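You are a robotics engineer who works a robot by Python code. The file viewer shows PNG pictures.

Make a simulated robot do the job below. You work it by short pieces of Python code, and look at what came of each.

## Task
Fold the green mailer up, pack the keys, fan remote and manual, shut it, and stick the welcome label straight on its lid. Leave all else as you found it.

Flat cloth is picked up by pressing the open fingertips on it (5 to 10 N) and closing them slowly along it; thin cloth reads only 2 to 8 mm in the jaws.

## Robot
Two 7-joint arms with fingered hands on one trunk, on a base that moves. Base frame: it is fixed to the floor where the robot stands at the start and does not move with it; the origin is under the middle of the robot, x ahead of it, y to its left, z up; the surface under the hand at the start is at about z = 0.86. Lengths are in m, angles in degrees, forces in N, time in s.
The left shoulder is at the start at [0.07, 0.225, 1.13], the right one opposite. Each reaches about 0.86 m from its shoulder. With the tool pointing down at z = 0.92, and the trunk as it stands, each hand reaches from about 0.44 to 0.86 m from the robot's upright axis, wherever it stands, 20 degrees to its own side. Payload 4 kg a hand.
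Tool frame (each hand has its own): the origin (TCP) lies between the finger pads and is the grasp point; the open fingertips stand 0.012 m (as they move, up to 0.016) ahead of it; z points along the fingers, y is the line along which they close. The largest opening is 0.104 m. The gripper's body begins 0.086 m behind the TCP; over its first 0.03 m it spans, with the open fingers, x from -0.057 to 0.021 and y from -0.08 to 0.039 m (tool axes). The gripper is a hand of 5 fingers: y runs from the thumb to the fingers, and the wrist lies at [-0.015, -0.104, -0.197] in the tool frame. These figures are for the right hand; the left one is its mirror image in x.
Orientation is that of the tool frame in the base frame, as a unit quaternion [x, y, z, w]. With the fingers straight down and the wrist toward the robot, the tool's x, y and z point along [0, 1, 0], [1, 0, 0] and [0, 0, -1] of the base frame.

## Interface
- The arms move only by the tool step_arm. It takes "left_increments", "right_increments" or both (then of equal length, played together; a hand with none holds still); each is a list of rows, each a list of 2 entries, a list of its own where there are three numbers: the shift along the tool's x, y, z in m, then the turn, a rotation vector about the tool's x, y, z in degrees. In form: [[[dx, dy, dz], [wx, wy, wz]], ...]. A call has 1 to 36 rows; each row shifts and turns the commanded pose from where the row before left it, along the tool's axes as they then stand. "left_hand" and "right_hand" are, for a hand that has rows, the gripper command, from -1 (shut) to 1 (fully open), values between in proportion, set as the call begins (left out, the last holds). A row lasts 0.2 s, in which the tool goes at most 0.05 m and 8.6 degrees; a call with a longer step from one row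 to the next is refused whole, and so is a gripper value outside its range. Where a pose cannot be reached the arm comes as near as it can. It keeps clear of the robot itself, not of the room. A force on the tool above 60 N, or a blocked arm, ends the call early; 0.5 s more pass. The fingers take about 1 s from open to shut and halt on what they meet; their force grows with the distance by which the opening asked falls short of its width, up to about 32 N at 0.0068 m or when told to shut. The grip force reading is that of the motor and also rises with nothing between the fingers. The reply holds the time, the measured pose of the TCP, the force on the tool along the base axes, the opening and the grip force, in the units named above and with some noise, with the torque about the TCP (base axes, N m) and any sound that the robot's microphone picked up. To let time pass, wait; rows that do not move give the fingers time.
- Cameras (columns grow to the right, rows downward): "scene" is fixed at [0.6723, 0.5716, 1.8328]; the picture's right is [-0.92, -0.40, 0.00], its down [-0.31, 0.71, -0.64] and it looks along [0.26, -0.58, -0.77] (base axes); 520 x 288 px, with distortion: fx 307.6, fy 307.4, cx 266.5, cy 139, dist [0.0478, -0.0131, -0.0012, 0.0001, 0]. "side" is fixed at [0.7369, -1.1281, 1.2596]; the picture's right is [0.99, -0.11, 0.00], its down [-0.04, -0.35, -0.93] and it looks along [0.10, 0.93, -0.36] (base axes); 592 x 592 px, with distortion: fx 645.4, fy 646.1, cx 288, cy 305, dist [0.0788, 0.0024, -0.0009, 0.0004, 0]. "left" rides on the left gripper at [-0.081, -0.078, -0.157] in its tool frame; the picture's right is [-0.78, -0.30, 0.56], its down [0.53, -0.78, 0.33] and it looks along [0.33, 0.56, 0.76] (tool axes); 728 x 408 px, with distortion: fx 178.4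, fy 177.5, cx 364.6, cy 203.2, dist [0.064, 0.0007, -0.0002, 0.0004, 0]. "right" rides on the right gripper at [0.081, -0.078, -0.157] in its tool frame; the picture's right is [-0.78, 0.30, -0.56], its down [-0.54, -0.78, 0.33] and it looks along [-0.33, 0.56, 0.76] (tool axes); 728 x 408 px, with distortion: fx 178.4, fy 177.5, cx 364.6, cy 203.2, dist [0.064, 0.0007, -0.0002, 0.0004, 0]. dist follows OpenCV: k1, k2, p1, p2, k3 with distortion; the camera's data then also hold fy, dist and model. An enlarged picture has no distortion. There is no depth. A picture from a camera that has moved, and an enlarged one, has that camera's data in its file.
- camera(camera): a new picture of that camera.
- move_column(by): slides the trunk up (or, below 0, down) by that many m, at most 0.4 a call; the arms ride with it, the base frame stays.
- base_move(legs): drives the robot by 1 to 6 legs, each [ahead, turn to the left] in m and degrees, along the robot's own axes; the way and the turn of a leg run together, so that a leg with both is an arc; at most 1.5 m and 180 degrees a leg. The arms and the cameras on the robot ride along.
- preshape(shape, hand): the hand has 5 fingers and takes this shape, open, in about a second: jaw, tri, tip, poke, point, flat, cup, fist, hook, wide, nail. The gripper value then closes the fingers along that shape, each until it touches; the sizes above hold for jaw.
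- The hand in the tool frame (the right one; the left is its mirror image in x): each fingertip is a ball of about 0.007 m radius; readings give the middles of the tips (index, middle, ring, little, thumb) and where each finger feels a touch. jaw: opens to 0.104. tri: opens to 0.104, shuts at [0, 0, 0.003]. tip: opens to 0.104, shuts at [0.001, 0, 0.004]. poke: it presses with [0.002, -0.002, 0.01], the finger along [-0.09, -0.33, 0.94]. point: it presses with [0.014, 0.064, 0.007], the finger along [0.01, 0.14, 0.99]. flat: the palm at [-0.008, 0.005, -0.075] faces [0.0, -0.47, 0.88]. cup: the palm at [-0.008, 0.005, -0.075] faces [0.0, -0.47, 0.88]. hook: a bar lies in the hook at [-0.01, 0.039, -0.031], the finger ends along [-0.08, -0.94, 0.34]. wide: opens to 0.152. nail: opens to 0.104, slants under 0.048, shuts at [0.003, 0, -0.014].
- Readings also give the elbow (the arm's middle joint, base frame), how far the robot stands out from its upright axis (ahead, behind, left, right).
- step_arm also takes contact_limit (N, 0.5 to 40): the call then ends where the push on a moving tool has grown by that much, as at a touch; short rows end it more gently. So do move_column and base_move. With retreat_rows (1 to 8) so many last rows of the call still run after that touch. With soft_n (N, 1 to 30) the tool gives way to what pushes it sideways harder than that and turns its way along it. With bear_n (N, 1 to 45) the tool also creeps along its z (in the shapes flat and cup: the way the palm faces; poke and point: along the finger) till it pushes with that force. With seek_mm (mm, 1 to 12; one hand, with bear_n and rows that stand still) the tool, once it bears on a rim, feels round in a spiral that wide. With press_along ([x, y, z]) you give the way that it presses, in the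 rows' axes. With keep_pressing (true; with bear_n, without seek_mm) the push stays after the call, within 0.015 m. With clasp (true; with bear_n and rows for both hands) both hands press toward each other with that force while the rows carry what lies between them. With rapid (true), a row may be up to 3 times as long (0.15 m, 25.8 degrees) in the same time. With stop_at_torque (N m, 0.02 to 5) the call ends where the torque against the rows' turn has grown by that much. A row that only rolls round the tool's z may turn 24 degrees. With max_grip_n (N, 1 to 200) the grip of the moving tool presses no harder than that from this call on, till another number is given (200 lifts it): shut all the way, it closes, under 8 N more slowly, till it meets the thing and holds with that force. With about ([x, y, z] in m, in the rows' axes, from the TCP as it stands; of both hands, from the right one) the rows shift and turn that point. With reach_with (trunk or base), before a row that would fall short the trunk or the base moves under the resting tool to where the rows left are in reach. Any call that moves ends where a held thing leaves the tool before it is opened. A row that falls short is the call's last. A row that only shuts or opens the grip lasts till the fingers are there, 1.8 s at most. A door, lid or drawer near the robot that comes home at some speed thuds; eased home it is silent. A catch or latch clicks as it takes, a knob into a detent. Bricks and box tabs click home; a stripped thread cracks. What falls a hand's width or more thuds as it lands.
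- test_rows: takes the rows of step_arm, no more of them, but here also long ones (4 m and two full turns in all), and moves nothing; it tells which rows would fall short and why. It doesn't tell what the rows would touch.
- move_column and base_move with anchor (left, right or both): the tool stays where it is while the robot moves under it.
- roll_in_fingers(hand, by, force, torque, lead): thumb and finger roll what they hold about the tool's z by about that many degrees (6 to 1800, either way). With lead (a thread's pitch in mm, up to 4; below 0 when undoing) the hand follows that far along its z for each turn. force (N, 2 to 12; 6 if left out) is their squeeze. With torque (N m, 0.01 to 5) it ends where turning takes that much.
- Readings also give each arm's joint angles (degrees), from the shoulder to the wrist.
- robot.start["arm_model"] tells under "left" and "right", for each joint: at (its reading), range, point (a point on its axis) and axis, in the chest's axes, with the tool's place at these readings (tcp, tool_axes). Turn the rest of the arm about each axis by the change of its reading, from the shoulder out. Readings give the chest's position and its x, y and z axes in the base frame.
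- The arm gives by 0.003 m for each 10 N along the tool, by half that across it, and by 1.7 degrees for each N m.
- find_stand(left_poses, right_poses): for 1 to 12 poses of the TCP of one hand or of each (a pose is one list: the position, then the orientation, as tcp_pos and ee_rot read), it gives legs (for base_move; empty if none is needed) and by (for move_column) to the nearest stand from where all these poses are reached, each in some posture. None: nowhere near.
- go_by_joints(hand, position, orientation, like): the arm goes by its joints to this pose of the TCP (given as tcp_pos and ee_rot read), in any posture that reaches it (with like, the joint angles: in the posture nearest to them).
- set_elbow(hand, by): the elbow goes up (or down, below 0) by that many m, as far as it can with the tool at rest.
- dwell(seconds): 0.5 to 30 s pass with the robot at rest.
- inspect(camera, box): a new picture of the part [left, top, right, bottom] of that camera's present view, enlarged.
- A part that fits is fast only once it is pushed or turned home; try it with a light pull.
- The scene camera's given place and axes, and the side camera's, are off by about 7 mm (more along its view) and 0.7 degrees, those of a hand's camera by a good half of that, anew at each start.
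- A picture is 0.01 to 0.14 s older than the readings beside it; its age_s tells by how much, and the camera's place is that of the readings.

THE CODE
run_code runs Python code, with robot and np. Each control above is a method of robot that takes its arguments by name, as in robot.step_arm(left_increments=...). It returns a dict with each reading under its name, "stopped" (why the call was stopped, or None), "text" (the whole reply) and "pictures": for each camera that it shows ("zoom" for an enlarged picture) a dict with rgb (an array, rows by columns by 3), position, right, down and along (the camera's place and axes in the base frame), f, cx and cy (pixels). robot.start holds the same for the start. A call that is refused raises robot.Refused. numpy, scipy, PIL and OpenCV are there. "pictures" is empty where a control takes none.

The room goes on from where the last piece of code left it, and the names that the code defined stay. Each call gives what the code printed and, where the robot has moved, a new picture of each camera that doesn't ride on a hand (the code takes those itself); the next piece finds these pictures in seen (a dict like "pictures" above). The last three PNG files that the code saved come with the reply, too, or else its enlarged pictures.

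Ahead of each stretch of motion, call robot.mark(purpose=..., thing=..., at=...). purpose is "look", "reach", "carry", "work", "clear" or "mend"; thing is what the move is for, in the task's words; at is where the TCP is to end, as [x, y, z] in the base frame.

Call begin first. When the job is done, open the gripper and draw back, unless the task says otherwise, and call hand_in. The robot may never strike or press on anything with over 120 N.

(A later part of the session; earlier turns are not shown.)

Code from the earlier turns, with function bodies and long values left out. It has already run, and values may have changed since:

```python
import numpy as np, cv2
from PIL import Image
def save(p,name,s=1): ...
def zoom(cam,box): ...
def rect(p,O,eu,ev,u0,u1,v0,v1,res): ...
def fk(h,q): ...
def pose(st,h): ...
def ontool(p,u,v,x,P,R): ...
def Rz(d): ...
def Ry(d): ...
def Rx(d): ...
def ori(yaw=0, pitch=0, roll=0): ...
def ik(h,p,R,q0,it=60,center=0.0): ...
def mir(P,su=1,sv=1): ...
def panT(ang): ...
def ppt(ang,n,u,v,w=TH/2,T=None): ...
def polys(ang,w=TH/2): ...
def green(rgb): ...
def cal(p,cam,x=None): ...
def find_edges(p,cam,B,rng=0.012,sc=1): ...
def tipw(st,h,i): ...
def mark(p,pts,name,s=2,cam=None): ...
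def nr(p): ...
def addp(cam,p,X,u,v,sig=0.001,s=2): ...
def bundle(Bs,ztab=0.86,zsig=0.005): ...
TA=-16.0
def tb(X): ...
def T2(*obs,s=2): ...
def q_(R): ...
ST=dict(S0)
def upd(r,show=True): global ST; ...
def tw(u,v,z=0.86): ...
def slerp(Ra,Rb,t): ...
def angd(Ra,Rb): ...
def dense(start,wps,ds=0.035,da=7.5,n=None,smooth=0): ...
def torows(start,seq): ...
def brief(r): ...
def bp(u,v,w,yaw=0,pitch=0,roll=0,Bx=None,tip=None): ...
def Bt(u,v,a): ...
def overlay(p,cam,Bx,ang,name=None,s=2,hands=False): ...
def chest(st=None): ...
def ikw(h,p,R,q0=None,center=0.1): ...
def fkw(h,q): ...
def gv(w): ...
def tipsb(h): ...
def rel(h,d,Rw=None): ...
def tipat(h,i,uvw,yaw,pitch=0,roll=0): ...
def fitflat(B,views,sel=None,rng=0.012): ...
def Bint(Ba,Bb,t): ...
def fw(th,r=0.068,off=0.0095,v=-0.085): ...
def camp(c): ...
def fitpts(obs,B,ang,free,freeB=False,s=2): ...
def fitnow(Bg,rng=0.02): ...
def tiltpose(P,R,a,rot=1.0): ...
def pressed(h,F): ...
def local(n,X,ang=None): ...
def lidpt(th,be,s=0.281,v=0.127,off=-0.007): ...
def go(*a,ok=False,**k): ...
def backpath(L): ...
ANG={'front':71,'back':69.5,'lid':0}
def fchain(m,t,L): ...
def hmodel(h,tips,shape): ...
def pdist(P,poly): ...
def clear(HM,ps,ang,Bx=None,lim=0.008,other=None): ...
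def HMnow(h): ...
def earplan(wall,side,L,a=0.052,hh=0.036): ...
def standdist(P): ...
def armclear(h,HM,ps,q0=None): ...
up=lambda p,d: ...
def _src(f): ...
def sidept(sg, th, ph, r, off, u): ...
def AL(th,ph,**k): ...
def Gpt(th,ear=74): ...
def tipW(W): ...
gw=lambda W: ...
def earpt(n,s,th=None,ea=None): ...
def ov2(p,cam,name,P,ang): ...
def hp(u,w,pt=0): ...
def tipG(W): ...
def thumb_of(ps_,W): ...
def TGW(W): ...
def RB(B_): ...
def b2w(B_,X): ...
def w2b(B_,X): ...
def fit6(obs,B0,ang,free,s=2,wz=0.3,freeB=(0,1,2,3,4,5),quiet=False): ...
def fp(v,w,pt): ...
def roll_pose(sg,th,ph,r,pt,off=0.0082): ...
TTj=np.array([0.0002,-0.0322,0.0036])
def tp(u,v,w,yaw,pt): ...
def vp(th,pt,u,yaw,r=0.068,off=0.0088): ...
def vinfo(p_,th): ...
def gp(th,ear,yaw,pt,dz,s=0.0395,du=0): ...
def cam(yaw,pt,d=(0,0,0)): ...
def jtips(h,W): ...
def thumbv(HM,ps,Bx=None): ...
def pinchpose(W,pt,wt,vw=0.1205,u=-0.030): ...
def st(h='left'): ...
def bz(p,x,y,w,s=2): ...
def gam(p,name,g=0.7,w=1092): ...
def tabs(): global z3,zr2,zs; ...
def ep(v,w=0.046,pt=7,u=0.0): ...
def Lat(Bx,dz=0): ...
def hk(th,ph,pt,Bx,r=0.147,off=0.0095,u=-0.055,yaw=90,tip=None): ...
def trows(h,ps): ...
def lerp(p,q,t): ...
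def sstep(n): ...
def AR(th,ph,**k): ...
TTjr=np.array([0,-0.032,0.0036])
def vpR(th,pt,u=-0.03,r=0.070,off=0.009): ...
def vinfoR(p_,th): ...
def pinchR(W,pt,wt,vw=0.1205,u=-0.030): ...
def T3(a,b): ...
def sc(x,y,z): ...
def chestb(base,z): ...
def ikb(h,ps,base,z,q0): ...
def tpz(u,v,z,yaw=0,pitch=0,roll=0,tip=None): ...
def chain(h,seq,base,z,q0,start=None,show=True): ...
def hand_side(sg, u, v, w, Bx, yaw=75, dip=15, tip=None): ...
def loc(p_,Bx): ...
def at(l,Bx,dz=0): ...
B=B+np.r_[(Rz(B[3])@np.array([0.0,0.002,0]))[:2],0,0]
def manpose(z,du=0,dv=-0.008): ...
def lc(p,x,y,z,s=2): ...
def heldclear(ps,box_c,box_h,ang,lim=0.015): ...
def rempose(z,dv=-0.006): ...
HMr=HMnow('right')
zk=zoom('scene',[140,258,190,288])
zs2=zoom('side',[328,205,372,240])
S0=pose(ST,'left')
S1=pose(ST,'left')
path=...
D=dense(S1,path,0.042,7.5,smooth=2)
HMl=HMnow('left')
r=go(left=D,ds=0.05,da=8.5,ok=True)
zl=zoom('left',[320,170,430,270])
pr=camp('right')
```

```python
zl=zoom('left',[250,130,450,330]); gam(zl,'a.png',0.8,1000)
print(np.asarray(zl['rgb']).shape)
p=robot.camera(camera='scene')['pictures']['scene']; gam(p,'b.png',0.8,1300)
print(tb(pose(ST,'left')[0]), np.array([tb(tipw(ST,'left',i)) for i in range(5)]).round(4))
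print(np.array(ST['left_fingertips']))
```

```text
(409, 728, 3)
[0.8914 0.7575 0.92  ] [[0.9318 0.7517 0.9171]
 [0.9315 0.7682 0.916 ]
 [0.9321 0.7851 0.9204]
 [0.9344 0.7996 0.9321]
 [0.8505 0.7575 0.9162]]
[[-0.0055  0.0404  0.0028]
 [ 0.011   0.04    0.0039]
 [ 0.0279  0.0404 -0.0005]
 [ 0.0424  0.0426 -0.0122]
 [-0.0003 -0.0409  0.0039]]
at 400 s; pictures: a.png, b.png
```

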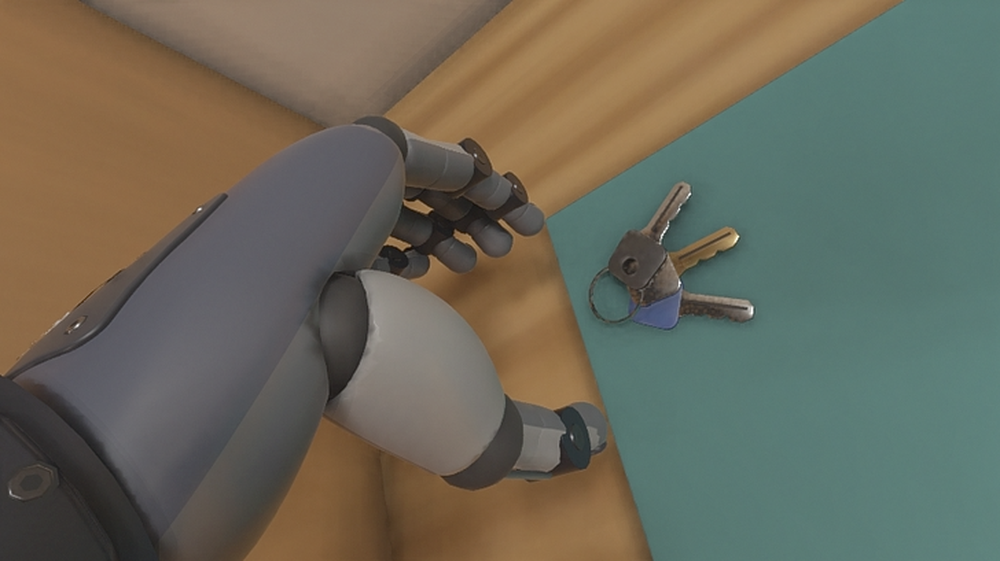

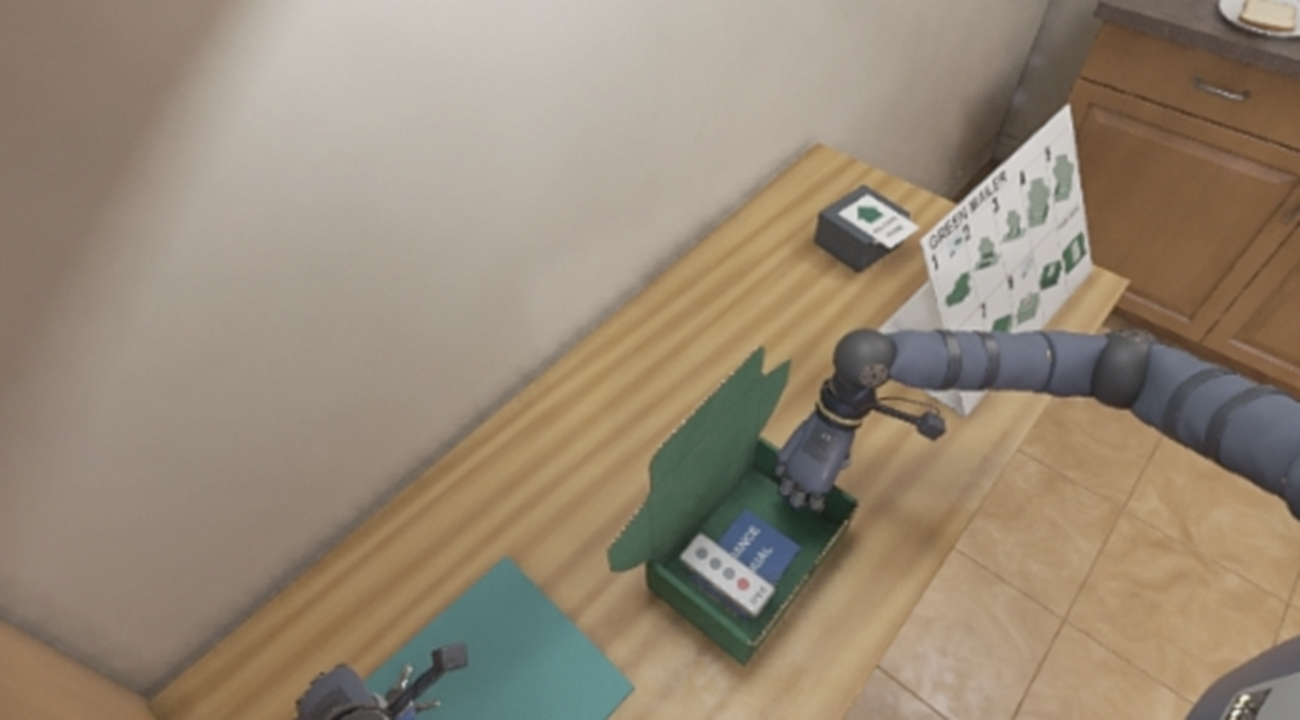

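```python
import cv2
c=cal(zl,'left')
# rectified top view
def topview(p,cam,u0,u1,v0,v1,z,res=0.0001,name='t.png',marks=()):
    c=cal(p,cam) if cam else p
    us=np.arange(u1,u0,-res); vs=np.arange(v1,v0,-res)
    U,V=np.meshgrid(us,vs,indexing='ij')
    a=np.radians(-16); X=np.stack([U*np.cos(a)-V*np.sin(a),U*np.sin(a)+V*np.cos(a),np.full_like(U,z)],-1)
    o=tw(0,0,0); X[...,:2]+=np.array(o)[:2]
    D=X-np.array(c['position']); zz=D@np.array(c['along']); x=D@np.array(c['right'])/zz*c['f']+c['cx']; y=D@np.array(c['down'])/zz*c['f']+c['cy']
    im=cv2.remap(np.asarray(p['rgb']),x.astype(np.float32),y.astype(np.float32),cv2.INTER_CUBIC)
    im=np.clip(255*(im/255.)**0.75,0,255).astype(np.uint8).copy()
    for u in np.arange(np.ceil(u0*100)/100,u1,0.01):
        r=int((u1-u)/res); cv2.line(im,(0,r),(12,r),(255,255,0),1); cv2.putText(im,'%.2f'%u,(14,r+4),0,0.4,(255,255,0),1)
    for v in np.arange(np.ceil(v0*100)/100,v1,0.01):
        r=int((v1-v)/res); cv2.line(im,(r,0),(r,12),(255,255,0),1); cv2.putText(im,'%.2f'%v,(r-14,24),0,0.4,(255,255,0),1)
    for (u,v,r) in marks: cv2.circle(im,(int((v1-v)/res),int((u1-u)/res)),int(r/res),(255,0,0),1)
    Image.fromarray(im).save(name)
print(tw(1,0,0),tw(0,0,0))
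topview(zl,'left',0.86,0.95,0.68,0.79,0.873,marks=[(0.9,0.747-0.006,0.001)])
```

```text
[ 0.9613 -0.2756  0.    ] [0. 0. 0.]
at 400 s; pictures: t.png
```

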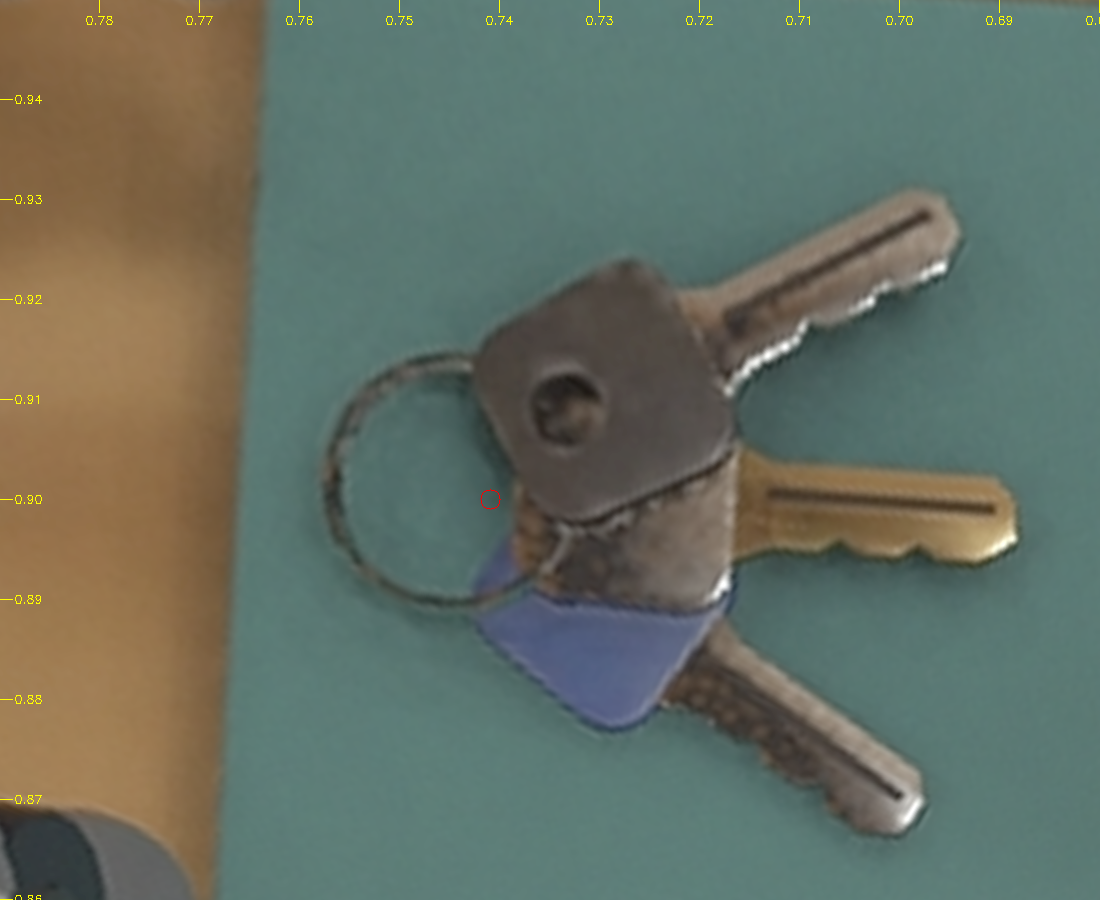

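```python
tg=tpz(0.9025,0.7445,0.8835)
robot.mark(purpose='reach',thing='keys',at=[float(x) for x in tg[0]])
r=go(left=[tpz(0.901,0.746,0.897),tg],ds=0.014,left_hand=gv(0.052),contact_limit=3,quiet=True)
print(r['stopped'],ST['left_wrist_force'],ST.get('left_touch'))
print(tb(pose(ST,'left')[0]), np.array([tb(tipw(ST,'left',i)) for i in range(5)]).round(4))
zl=zoom('left',[250,130,450,330]); gam(zl,'a.png',0.8,1000)
```

```text
left hand would fall short: row 3 (row 3: the arm is stretched; short by 0.007 m and 0.0 degrees; the last pose is in reach with the trunk moved by -0.05 m; with reach_with the robot looks for a place from which the rows are in reach)
left fingertips at the last pose, as now bent (base frame): [[1.109, 0.449, 0.878], [1.114, 0.466, 0.878], [1.119, 0.482, 0.882], [1.124, 0.495, 0.894], [1.033, 0.477, 0.879]]
Traceback (most recent call last):
  File "code204", line 3, in <module>
    r=go(left=[tpz(0.901,0.746,0.897),tg],ds=0.014,left_hand=gv(0.052),contact_limit=3,quiet=True)
  File "code48", line 4, in go
    r=_go(*a,**k)
  File "code41", line 15, in go
    if 'every row is in reach' not in r['text']: print(r['text']); raise RuntimeError('not in reach; nothing moved')
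                                                                   ^^^^^^^^^^^^^^^^^^^^^^^^^^^^^^^^^^^^^^^^^^^^^^^^^
RuntimeError: not in reach; nothing moved
at 400 s; pictures: scene, side
```

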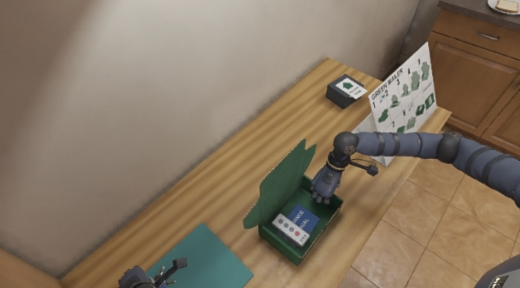

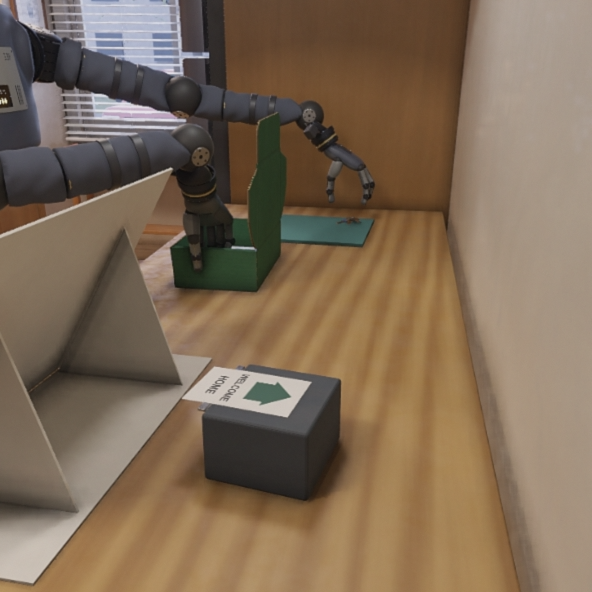

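```python
base=(0.139,0.337,0.8)
for z in (1.25,1.20,1.17):
    print('z',z)
    seq=[('keys',tpz(0.9025,0.7445,0.881)),('v1',tpz(0.78,0.645,0.965,-10)),('v2',tpz(0.70,0.57,0.98,-25)),('v3',tpz(0.69,0.45,0.98,-40)),('place',bp(0,-0.015,0.028,-45)),
         ('up',bp(0,0.05,0.12,-55)),('out',hand_side(1,0.04,0.21,0.15,B,75,30)),('flap0',hand_side(1,0.10,0.165,0.147,B,75,30,tip=TTj)),('flap1',hand_side(1,0.03,0.12,0.147,B,75,30,tip=TTj)),('flap2',hand_side(1,0.07,0.06,0.147,B,75,30,tip=TTj))]
    chain('left',seq,base,z,ST['left_joint angles'])
    seq=[('now',pose(ST,'right')),('up',bp(-0.02,-0.13,0.12,80)),('flap0',hand_side(-1,0.10,-0.165,0.147,B,75,30,tip=TTjr)),('flap1',hand_side(-1,0.03,-0.12,0.147,B,75,30,tip=TTjr)),('flap2',hand_side(-1,0.07,-0.06,0.147,B,75,30,tip=TTjr))]
    chain('right',seq,base,z,ST['right_joint angles'])
```

```text
z 1.25
   l keys [ 73  18 -62   3  82 -40 -25] err 0.008 margin 1 elbow [0.51 0.65 1.16]
   l v1 [ 81  14 -63   2  83 -63 -31] err 0.1205 margin 0 elbow [0.53 0.63 1.21]
   l v2 [ 82  10 -62   2  88 -75 -42] err 0.1823 margin 0 elbow [0.53 0.61 1.22]
   l v3 [ 82  -3 -66   2  90 -75 -44] err 0.1836 margin 0 elbow [0.53 0.53 1.21]
   l place [ 72 -20 -76   2  90 -55 -35] err 0.1719 margin 0 elbow [0.5  0.44 1.16]
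   l up [ 82 -11 -72   2  99 -74 -51] err 0.1447 margin 0 elbow [0.52 0.48 1.21]
   l out [ 68  18 -44   2 126 -69 -25] err 0.1721 margin 0 elbow [0.5  0.66 1.15]
   l flap0 [ 72  11 -46   2 123 -55 -19] err 0.153 margin 0 elbow [0.52 0.62 1.16]
   l flap1 [ 69   9 -44   2 123 -59 -22] err 0.1723 margin 0 elbow [0.52 0.61 1.15]
   l flap2 [ 71   1 -47   2 121 -48 -16] err 0.16 margin 0 elbow [0.52 0.56 1.16]
   r now [ 54  35 -59  87  79 -80 -47] err 0.0 margin 35 elbow [ 0.45 -0.06  1.1 ]
   r up [ 53  42 -49  93  87 -76 -41] err 0.0 margin 37 elbow [ 0.43 -0.09  1.11]
   r flap0 [ 40  43 -37  83  75 -33  48] err 0.0 margin 42 elbow [ 0.39 -0.1   1.07]
   r flap1 [ 30  46 -35 102  54 -33  71] err 0.0 margin 42 elbow [ 0.35 -0.12  1.05]
   r flap2 [ 37  34 -38  94  46 -37  73] err 0.0 margin 46 elbow [ 0.39 -0.06  1.04]
z 1.2
   l keys [ 72  26 -58  22  69 -48 -11] err 0.0001 margin 20 elbow [0.5  0.7  1.12]
   l v1 [ 66  52 -61  88  62 -64  22] err 0.0 margin 44 elbow [0.4  0.82 1.12]
   l v2 [ 64  57 -61 107  65 -66  22] err 0.0 margin 37 elbow [0.38 0.83 1.12]
   l v3 [ 67  42 -64 106  65 -68  19] err 0.0 margin 36 elbow [0.44 0.77 1.11]
   l place [ 63  20 -73  91  51 -62  22] err 0.0 margin 40 elbow [0.49 0.66 1.06]
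   l up [ 70  30 -67  96  71 -67   5] err 0.0 margin 47 elbow [0.48 0.72 1.11]
   l out [ 38  58 -42 106  65 -31  72] err 0.0 margin 38 elbow [0.33 0.84 1.06]
   l flap0 [ 50  42 -46  86  68 -35  62] err 0.0 margin 44 elbow [0.41 0.77 1.05]
   l flap1 [ 42  44 -44 105  48 -39  83] err 0.0 margin 39 elbow [0.38 0.79 1.03]
   l flap2 [ 47  32 -47  95  42 -41  84] err 0.0 margin 44 elbow [0.42 0.73 1.02]
   r now [ 59  35 -57  90  81 -85 -44] err 0.0 margin 30 elbow [ 0.46 -0.06  1.06]
   r up [ 58  42 -47  94  90 -81 -37] err 0.0 margin 32 elbow [ 0.44 -0.09  1.08]
   r flap0 [ 44  44 -36  86  73 -38  54] err 0.0 margin 37 elbow [ 0.39 -0.11  1.03]
   r flap1 [ 35  48 -35 106  55 -39  75] err 0.0 margin 38 elbow [ 0.36 -0.12  1.02]
   r flap2 [ 42  36 -39  98  47 -43  77] err 0.0 margin 42 elbow [ 0.41 -0.07  1.01]
z 1.17
   l keys [ 74  29 -59  28  68 -51  -7] err 0.0 margin 26 elbow [0.49 0.71 1.1 ]
   l v1 [ 69  52 -60  88  63 -67  22] err 0.0 margin 46 elbow [0.41 0.82 1.1 ]
   l v2 [ 68  56 -60 107  68 -70  22] err 0.0 margin 37 elbow [0.39 0.83 1.1 ]
   l v3 [ 70  42 -63 106  68 -72  19] err 0.0 margin 36 elbow [0.45 0.77 1.09]
   l place [ 66  20 -72  92  53 -64  23] err 0.0 margin 39 elbow [0.49 0.66 1.04]
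   l up [ 73  30 -66  96  73 -70   6] err 0.0 margin 45 elbow [0.49 0.71 1.09]
   l out [ 42  58 -41 108  66 -35  74] err 0.0 margin 36 elbow [0.33 0.84 1.04]
   l flap0 [ 53  42 -46  88  68 -38  65] err 0.0 margin 42 elbow [0.41 0.78 1.03]
   l flap1 [ 46  45 -44 106  50 -42  85] err 0.0 margin 38 elbow [0.39 0.79 1.01]
   l flap2 [ 51  33 -48  97  44 -44  86] err 0.0 margin 42 elbow [0.43 0.73 1.  ]
   r now [ 62  36 -58  91  84 -86 -42] err 0.0 margin 29 elbow [ 0.46 -0.06  1.05]
   r up [ 62  42 -48  95  92 -83 -35] err 0.0 margin 30 elbow [ 0.45 -0.09  1.06]
   r flap0 [ 48  47 -39  88  73 -39  58] err 0.0 margin 36 elbow [ 0.4  -0.12  1.02]
   r flap1 [ 40  51 -38 107  56 -40  79] err 0.0 margin 37 elbow [ 0.37 -0.13  1.01]
   r flap2 [ 47  38 -42  99  49 -44  81] err 0.0 margin 41 elbow [ 0.42 -0.08  1.  ]
at 400 s; pictures: none, as the robot has not moved
```

```python
tg=tpz(0.9025,0.7445,0.8835)
robot.mark(purpose='reach',thing='keys',at=[float(x) for x in tg[0]])
r=robot.move_column(by=-0.05,anchor='both'); upd(r,False); print(r['stopped'],ST['chest position'],ST['right_wrist_force'],tb(pose(ST,'left')[0]),w2b(B,pose(ST,'right')[0]))
r=go(left=[tpz(0.901,0.746,0.897),tg],ds=0.014,left_hand=gv(0.052),contact_limit=3,quiet=True)
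print(r['stopped'],ST['left_wrist_force'],ST['left_joint angles'],ST['chest position'])
print(tb(pose(ST,'left')[0]), np.array([tb(tipw(ST,'left',i)) for i in range(5)]).round(4))
zl=zoom('left',[250,130,450,330]); gam(zl,'a.png',0.8,1000)
```

```text
None [0.2277, 0.2889, 1.1997] [-0.1, 0.3, 0.6] [0.8927 0.7571 0.9206] [-0.0289 -0.1164  0.0467]
None [0.5, 0.6, -0.5] [72.1, 27.1, -58.6, 24.3, 68.2, -47.8, -9.2] [0.2274, 0.2889, 1.1998]
[0.9024 0.7447 0.8813] [[0.9359 0.7385 0.8773]
 [0.9355 0.7556 0.8772]
 [0.9361 0.7735 0.88  ]
 [0.939  0.7874 0.8932]
 [0.8686 0.7448 0.8777]]
at 404 s; pictures: scene, side, a.png
```

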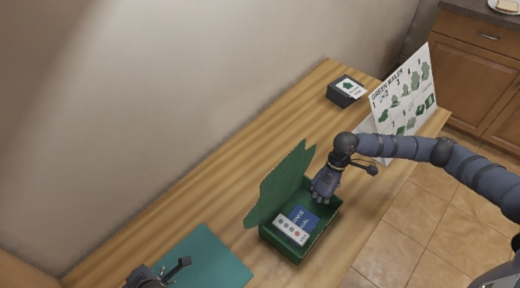

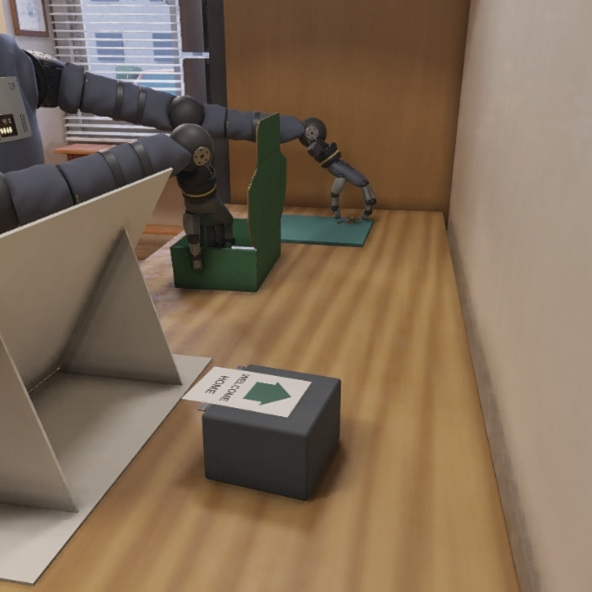

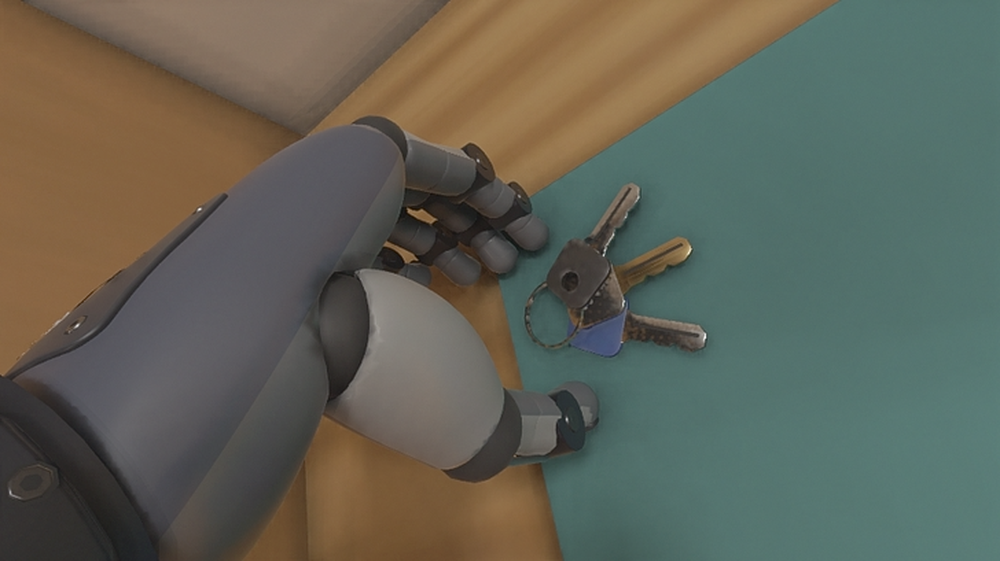

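```python
T=np.array([tb(tipw(ST,'left',i)) for i in range(5)])
topview(zl,'left',0.855,0.95,0.68,0.79,0.875,marks=[(t[0],t[1],0.007) for t in T])
print(ST['text'][-600:])
```

```text
0.0129, -0.0014], [-0.0437, 0.0104, -0.0138], [0.0009, -0.0085, 0.002]]
right_touch: [[0.0059, 0.0082, 0.0058], [-0.0124, 0.0078, 0.0052], -, -, [0.0013, -0.0035, 0.0016]]
right_joint angles: [58.3, 36.0, -56.8, 90.5, 81.4, -84.6, -43.9]
right_elbow: [0.4232, -0.1872, 1.0645]
left joints allow a turn about the tool's z of: [0.0, -50.0]
trunk travel left (down, up): [-0.695, 0.245]
robot x, y, heading: [0.2261, 0.2852, -15.2]
stands out: [0.835, 0.27, 0.455, 0.486]
chest position: [0.2274, 0.2889, 1.1998]
chest axes: [[0.9657, -0.2596, -0.0002], [0.2596, 0.9657, 0.0001], [0.0002, -0.0001, 1.0]]
at 404 s; pictures: t.png
```

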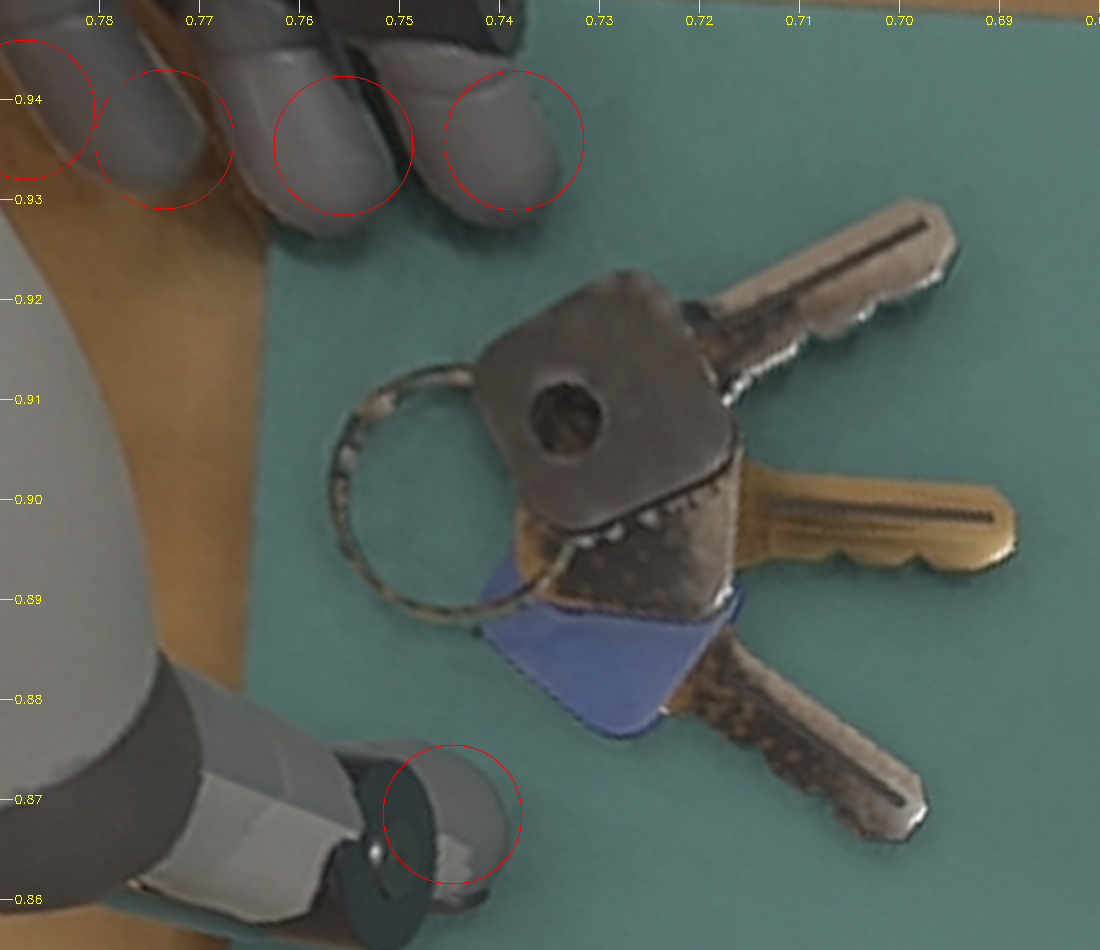

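```python
P,R=pose(ST,'left'); tg=(P+Rz(TA)@np.array([0.001,-0.0025,0.0]),R)
r=go(left=[tg],still=5,left_hand=-1,max_grip_n=4,quiet=True,ok=True)
print(r['stopped'],ST['left_wrist_force'],ST['left_gripper_width'],ST['left_grasp_force'],ST.get('left_touch'))
T=np.array([tb(tipw(ST,'left',i)) for i in range(5)]); print(tb(pose(ST,'left')[0]),T.round(4))
zl=zoom('left',[250,130,450,330]); gam(zl,'a.png',0.8,1000)
topview(zl,'left',0.855,0.95,0.68,0.79,0.875,marks=[(t[0],t[1],0.007) for t in T])
```

```text
None [-0.2, 0.5, 1.0] 0.0166 3.0 [[-0.0066, 0.0114, 0.0084], None, None, None, [0.0007, -0.0155, 0.0079]]
[0.9032 0.7428 0.8823] [[0.9197 0.7364 0.8789]
 [0.9123 0.7539 0.8784]
 [0.9103 0.7713 0.8814]
 [0.9138 0.7859 0.8942]
 [0.882  0.7425 0.8799]]
at 406 s; pictures: scene, side, a.png, t.png
```

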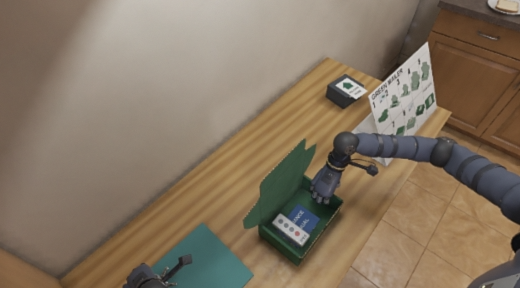

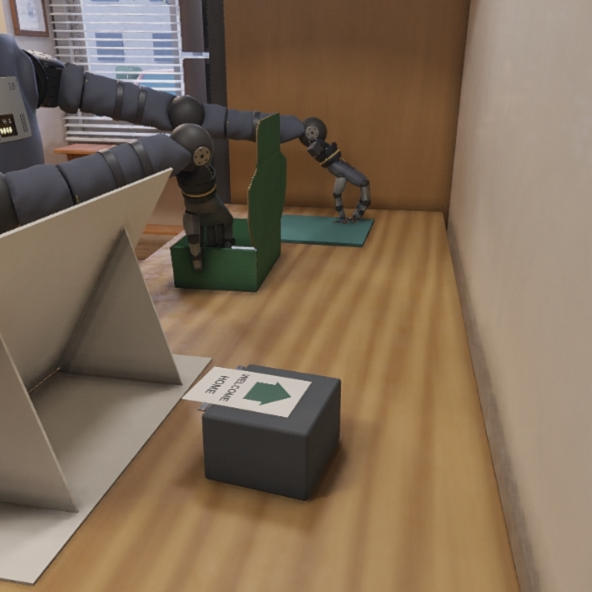

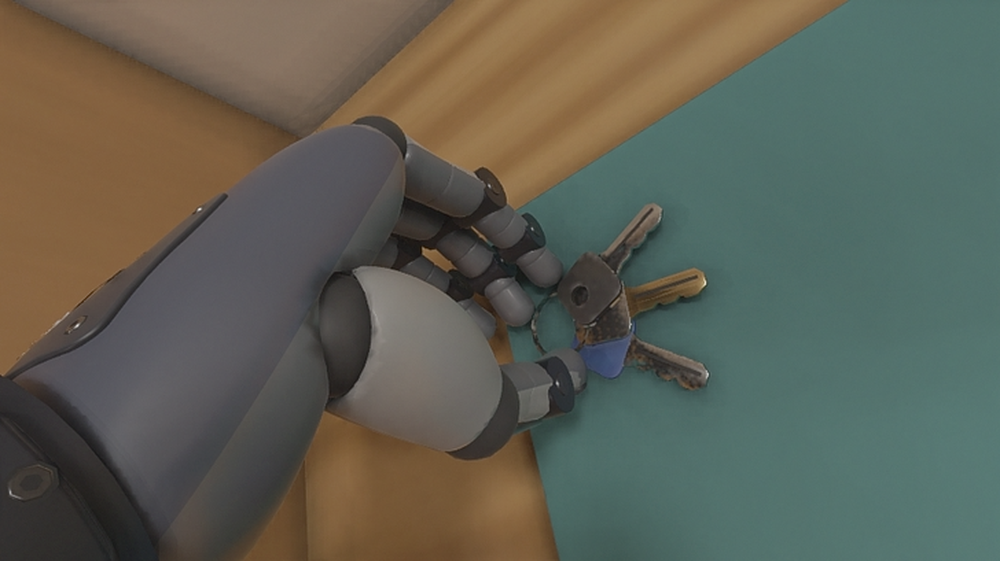

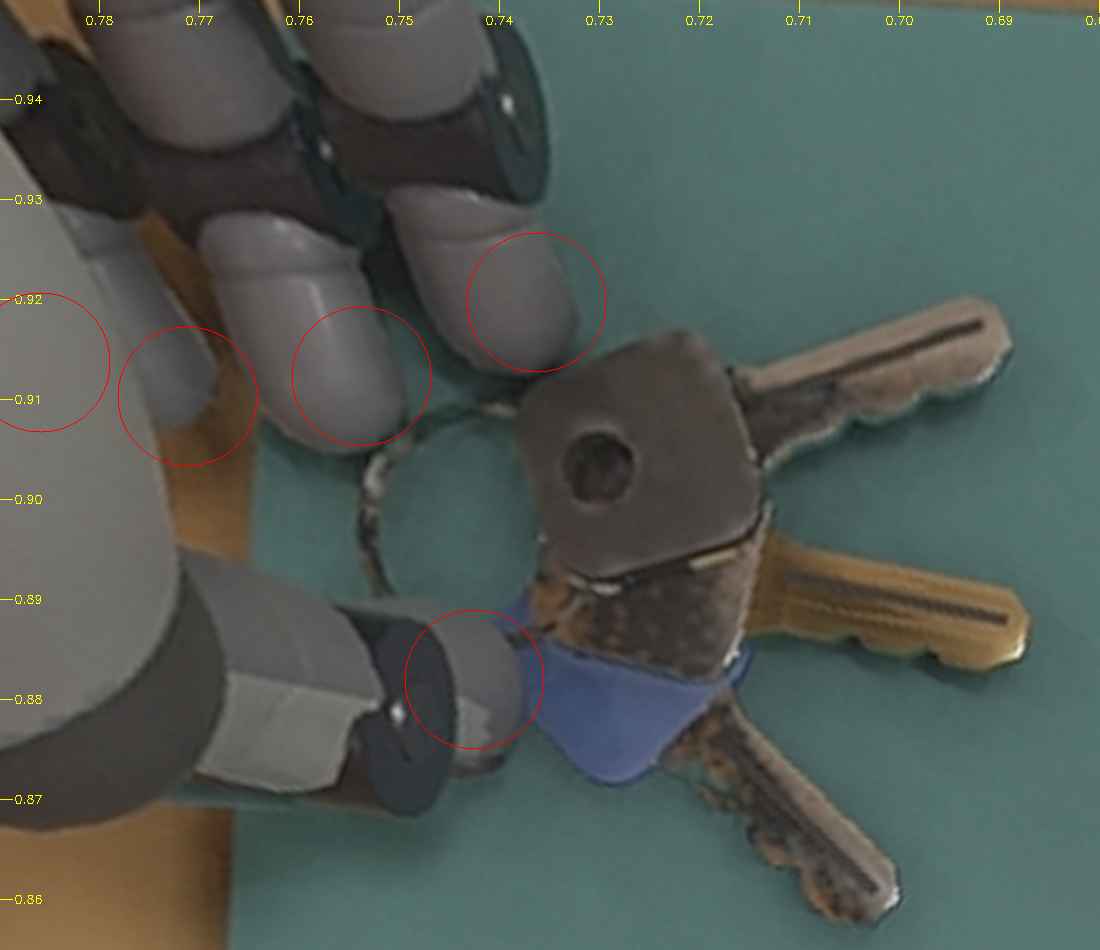

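```python
P,R=pose(ST,'left'); tg=(P+Rz(TA)@np.array([-0.004,0.0003,-0.002]),R)
r=go(left=[(P,R),tg],still=1,left_hand=gv(0.033),quiet=True,ok=True)
T=np.array([tb(tipw(ST,'left',i)) for i in range(5)]); print(r['stopped'],ST['left_wrist_force'],ST['left_gripper_width'],r.get('left_touch'),tb(pose(ST,'left')[0]),T.round(4))
zl=zoom('left',[250,130,450,330])
topview(zl,'left',0.855,0.95,0.68,0.79,0.875,marks=[(t[0],t[1],0.007) for t in T])
```

```text
None [0.5, -0.9, 2.2] 0.0337 [[-0.01, 0.0263, 0.0117], None, None, None, None] [0.8992 0.7427 0.8816] [[0.9232 0.7372 0.8769]
 [0.9224 0.7537 0.8797]
 [0.9238 0.771  0.8819]
 [0.9251 0.7838 0.8943]
 [0.8743 0.7424 0.8783]]
at 407 s; pictures: scene, side, t.png
```

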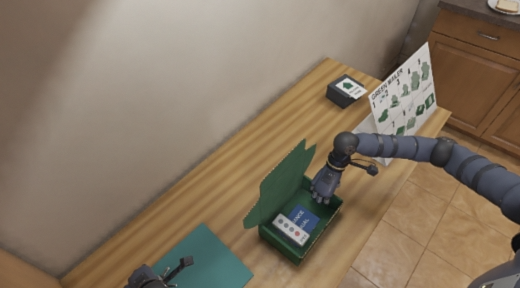

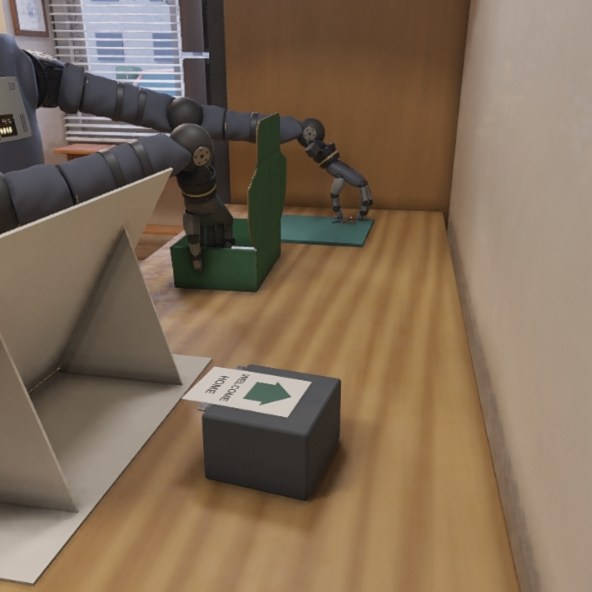

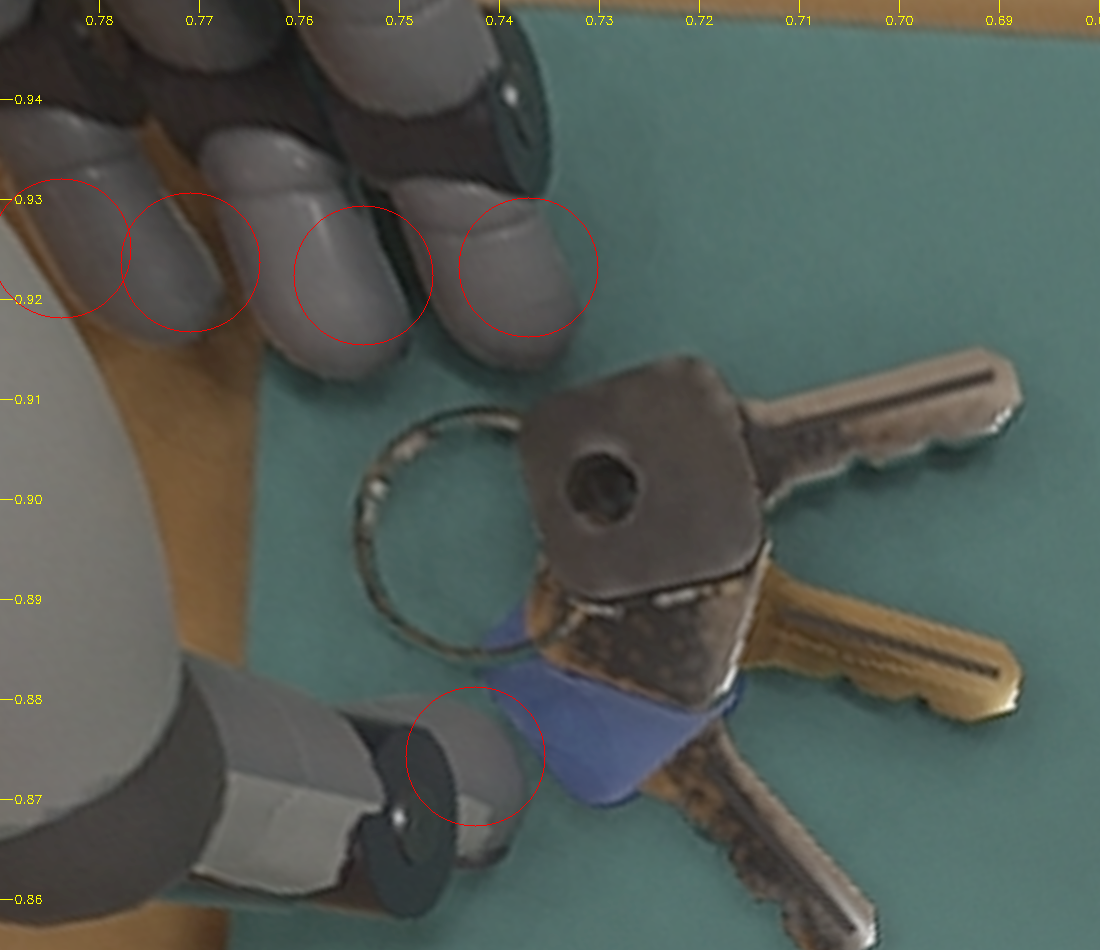

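```python
P,R=pose(ST,'left'); tg=(P+Rz(TA)@np.array([0.0,-0.001,0.0]),R)
r=go(left=[tg],still=5,left_hand=-1,max_grip_n=6,quiet=True,ok=True)
T=np.array([tb(tipw(ST,'left',i)) for i in range(5)]); print(r['stopped'],ST['left_wrist_force'],ST['left_gripper_width'],ST['left_grasp_force'],r.get('left_touch'),tb(pose(ST,'left')[0]),T.round(4)); print(np.array(ST['left_fingertips']))
zl=zoom('left',[250,130,450,330])
topview(zl,'left',0.855,0.95,0.68,0.79,0.875,marks=[(t[0],t[1],0.007) for t in T])
```

```text
None [1.0, 1.3, 3.0] 0.0172 4.8 [[-0.0073, 0.012, 0.006], [0.0081, 0.0066, 0.0068], None, None, [-0.0002, -0.0126, 0.0056]] [0.8983 0.7423 0.881 ] [[0.9156 0.7361 0.8777]
 [0.908  0.7528 0.878 ]
 [0.9077 0.7707 0.8808]
 [0.9081 0.7857 0.8927]
 [0.8806 0.7424 0.879 ]]
[[-0.0062  0.0173  0.0033]
 [ 0.0105  0.0097  0.003 ]
 [ 0.0284  0.0094  0.0003]
 [ 0.0434  0.0099 -0.0116]
 [ 0.0002 -0.0177  0.002 ]]
at 409 s; pictures: scene, side, t.png
```

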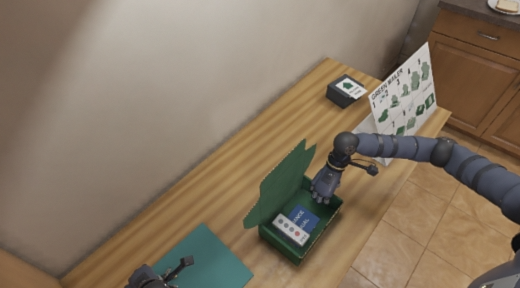

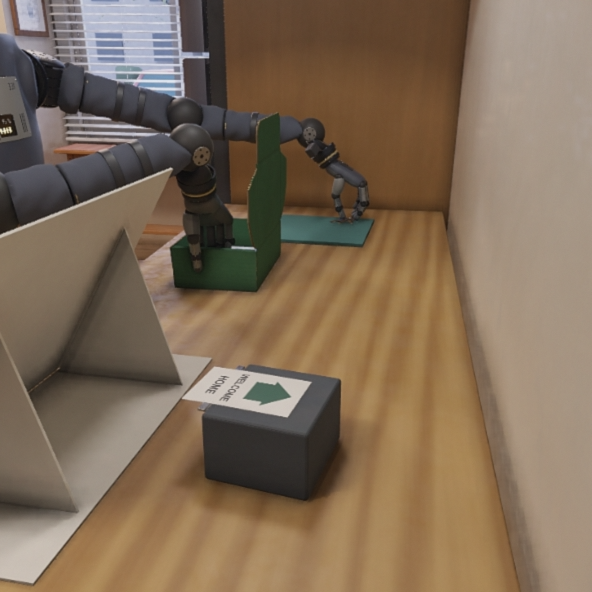

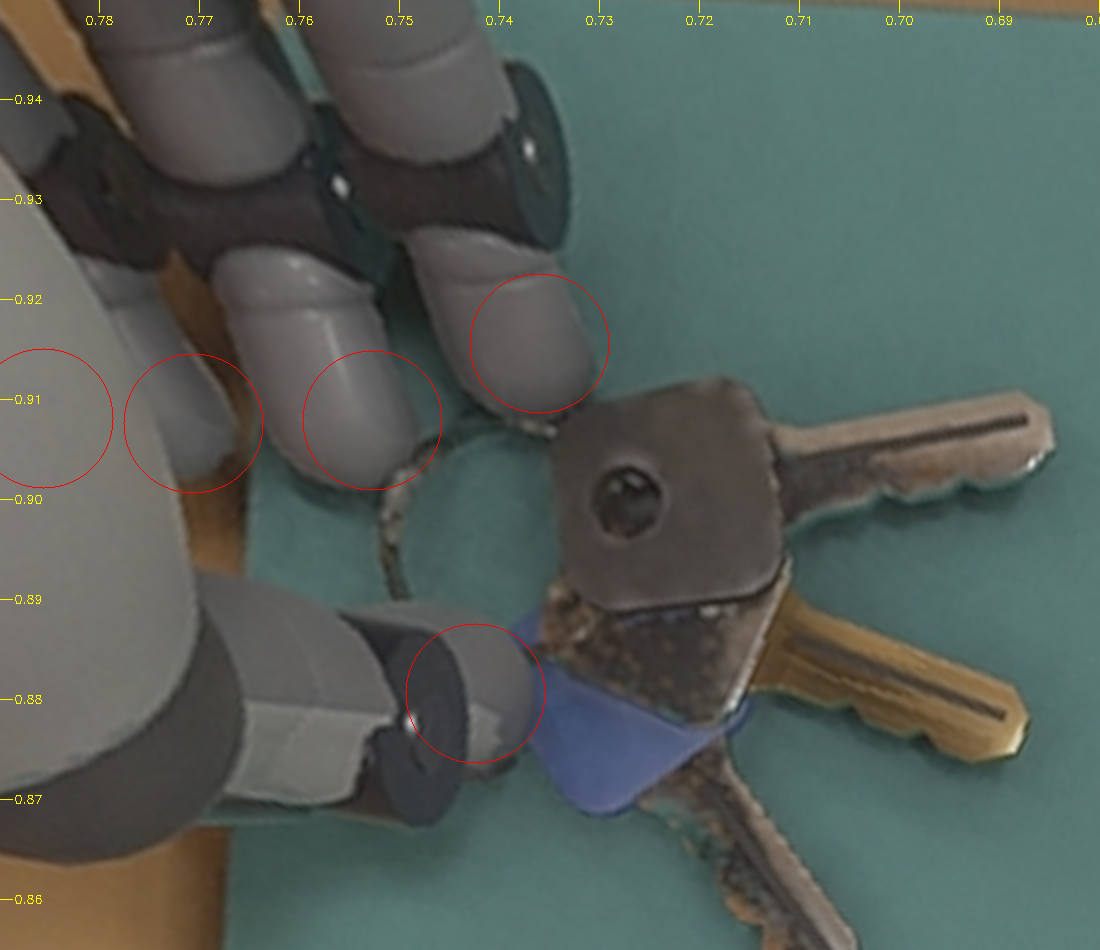

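```python
P,R=pose(ST,'left'); tg=(P+np.array([0,0,0.022]),R)
robot.mark(purpose='carry',thing='keys',at=[float(x) for x in bp(0,-0.015,0.03,-45)[0]])
r=go(left=[(P+np.array([0,0,0.004]),R),(P+np.array([0,0,0.011]),R),tg],quiet=True,ok=True)
T=np.array([tb(tipw(ST,'left',i)) for i in range(5)]); print(r['stopped'],ST['left_wrist_force'],ST['left_gripper_width'],ST['left_grasp_force'],r.get('left_touch'),tb(pose(ST,'left')[0])); print(np.array(ST['left_fingertips']))
zl=zoom('left',[250,130,450,330]); gam(zl,'a.png',0.8,1000)
zs=zoom('side',[300,160,400,250]); gam(zs,'b.png',0.8,800)
```

```text
stopped in row 3 (left hand): the held thing left the tool; the commanded pose is now the measured one [0.2, 0.2, 0.1] 0.0018 0.0 None [0.8985 0.7405 0.8941]
[[-0.0058  0.0106  0.0044]
 [ 0.0117  0.0038  0.0043]
 [ 0.0291  0.0036  0.0006]
 [ 0.0418  0.0063 -0.0126]
 [-0.0004 -0.0108  0.0023]]
at 410 s; pictures: scene, side, a.png, b.png
```

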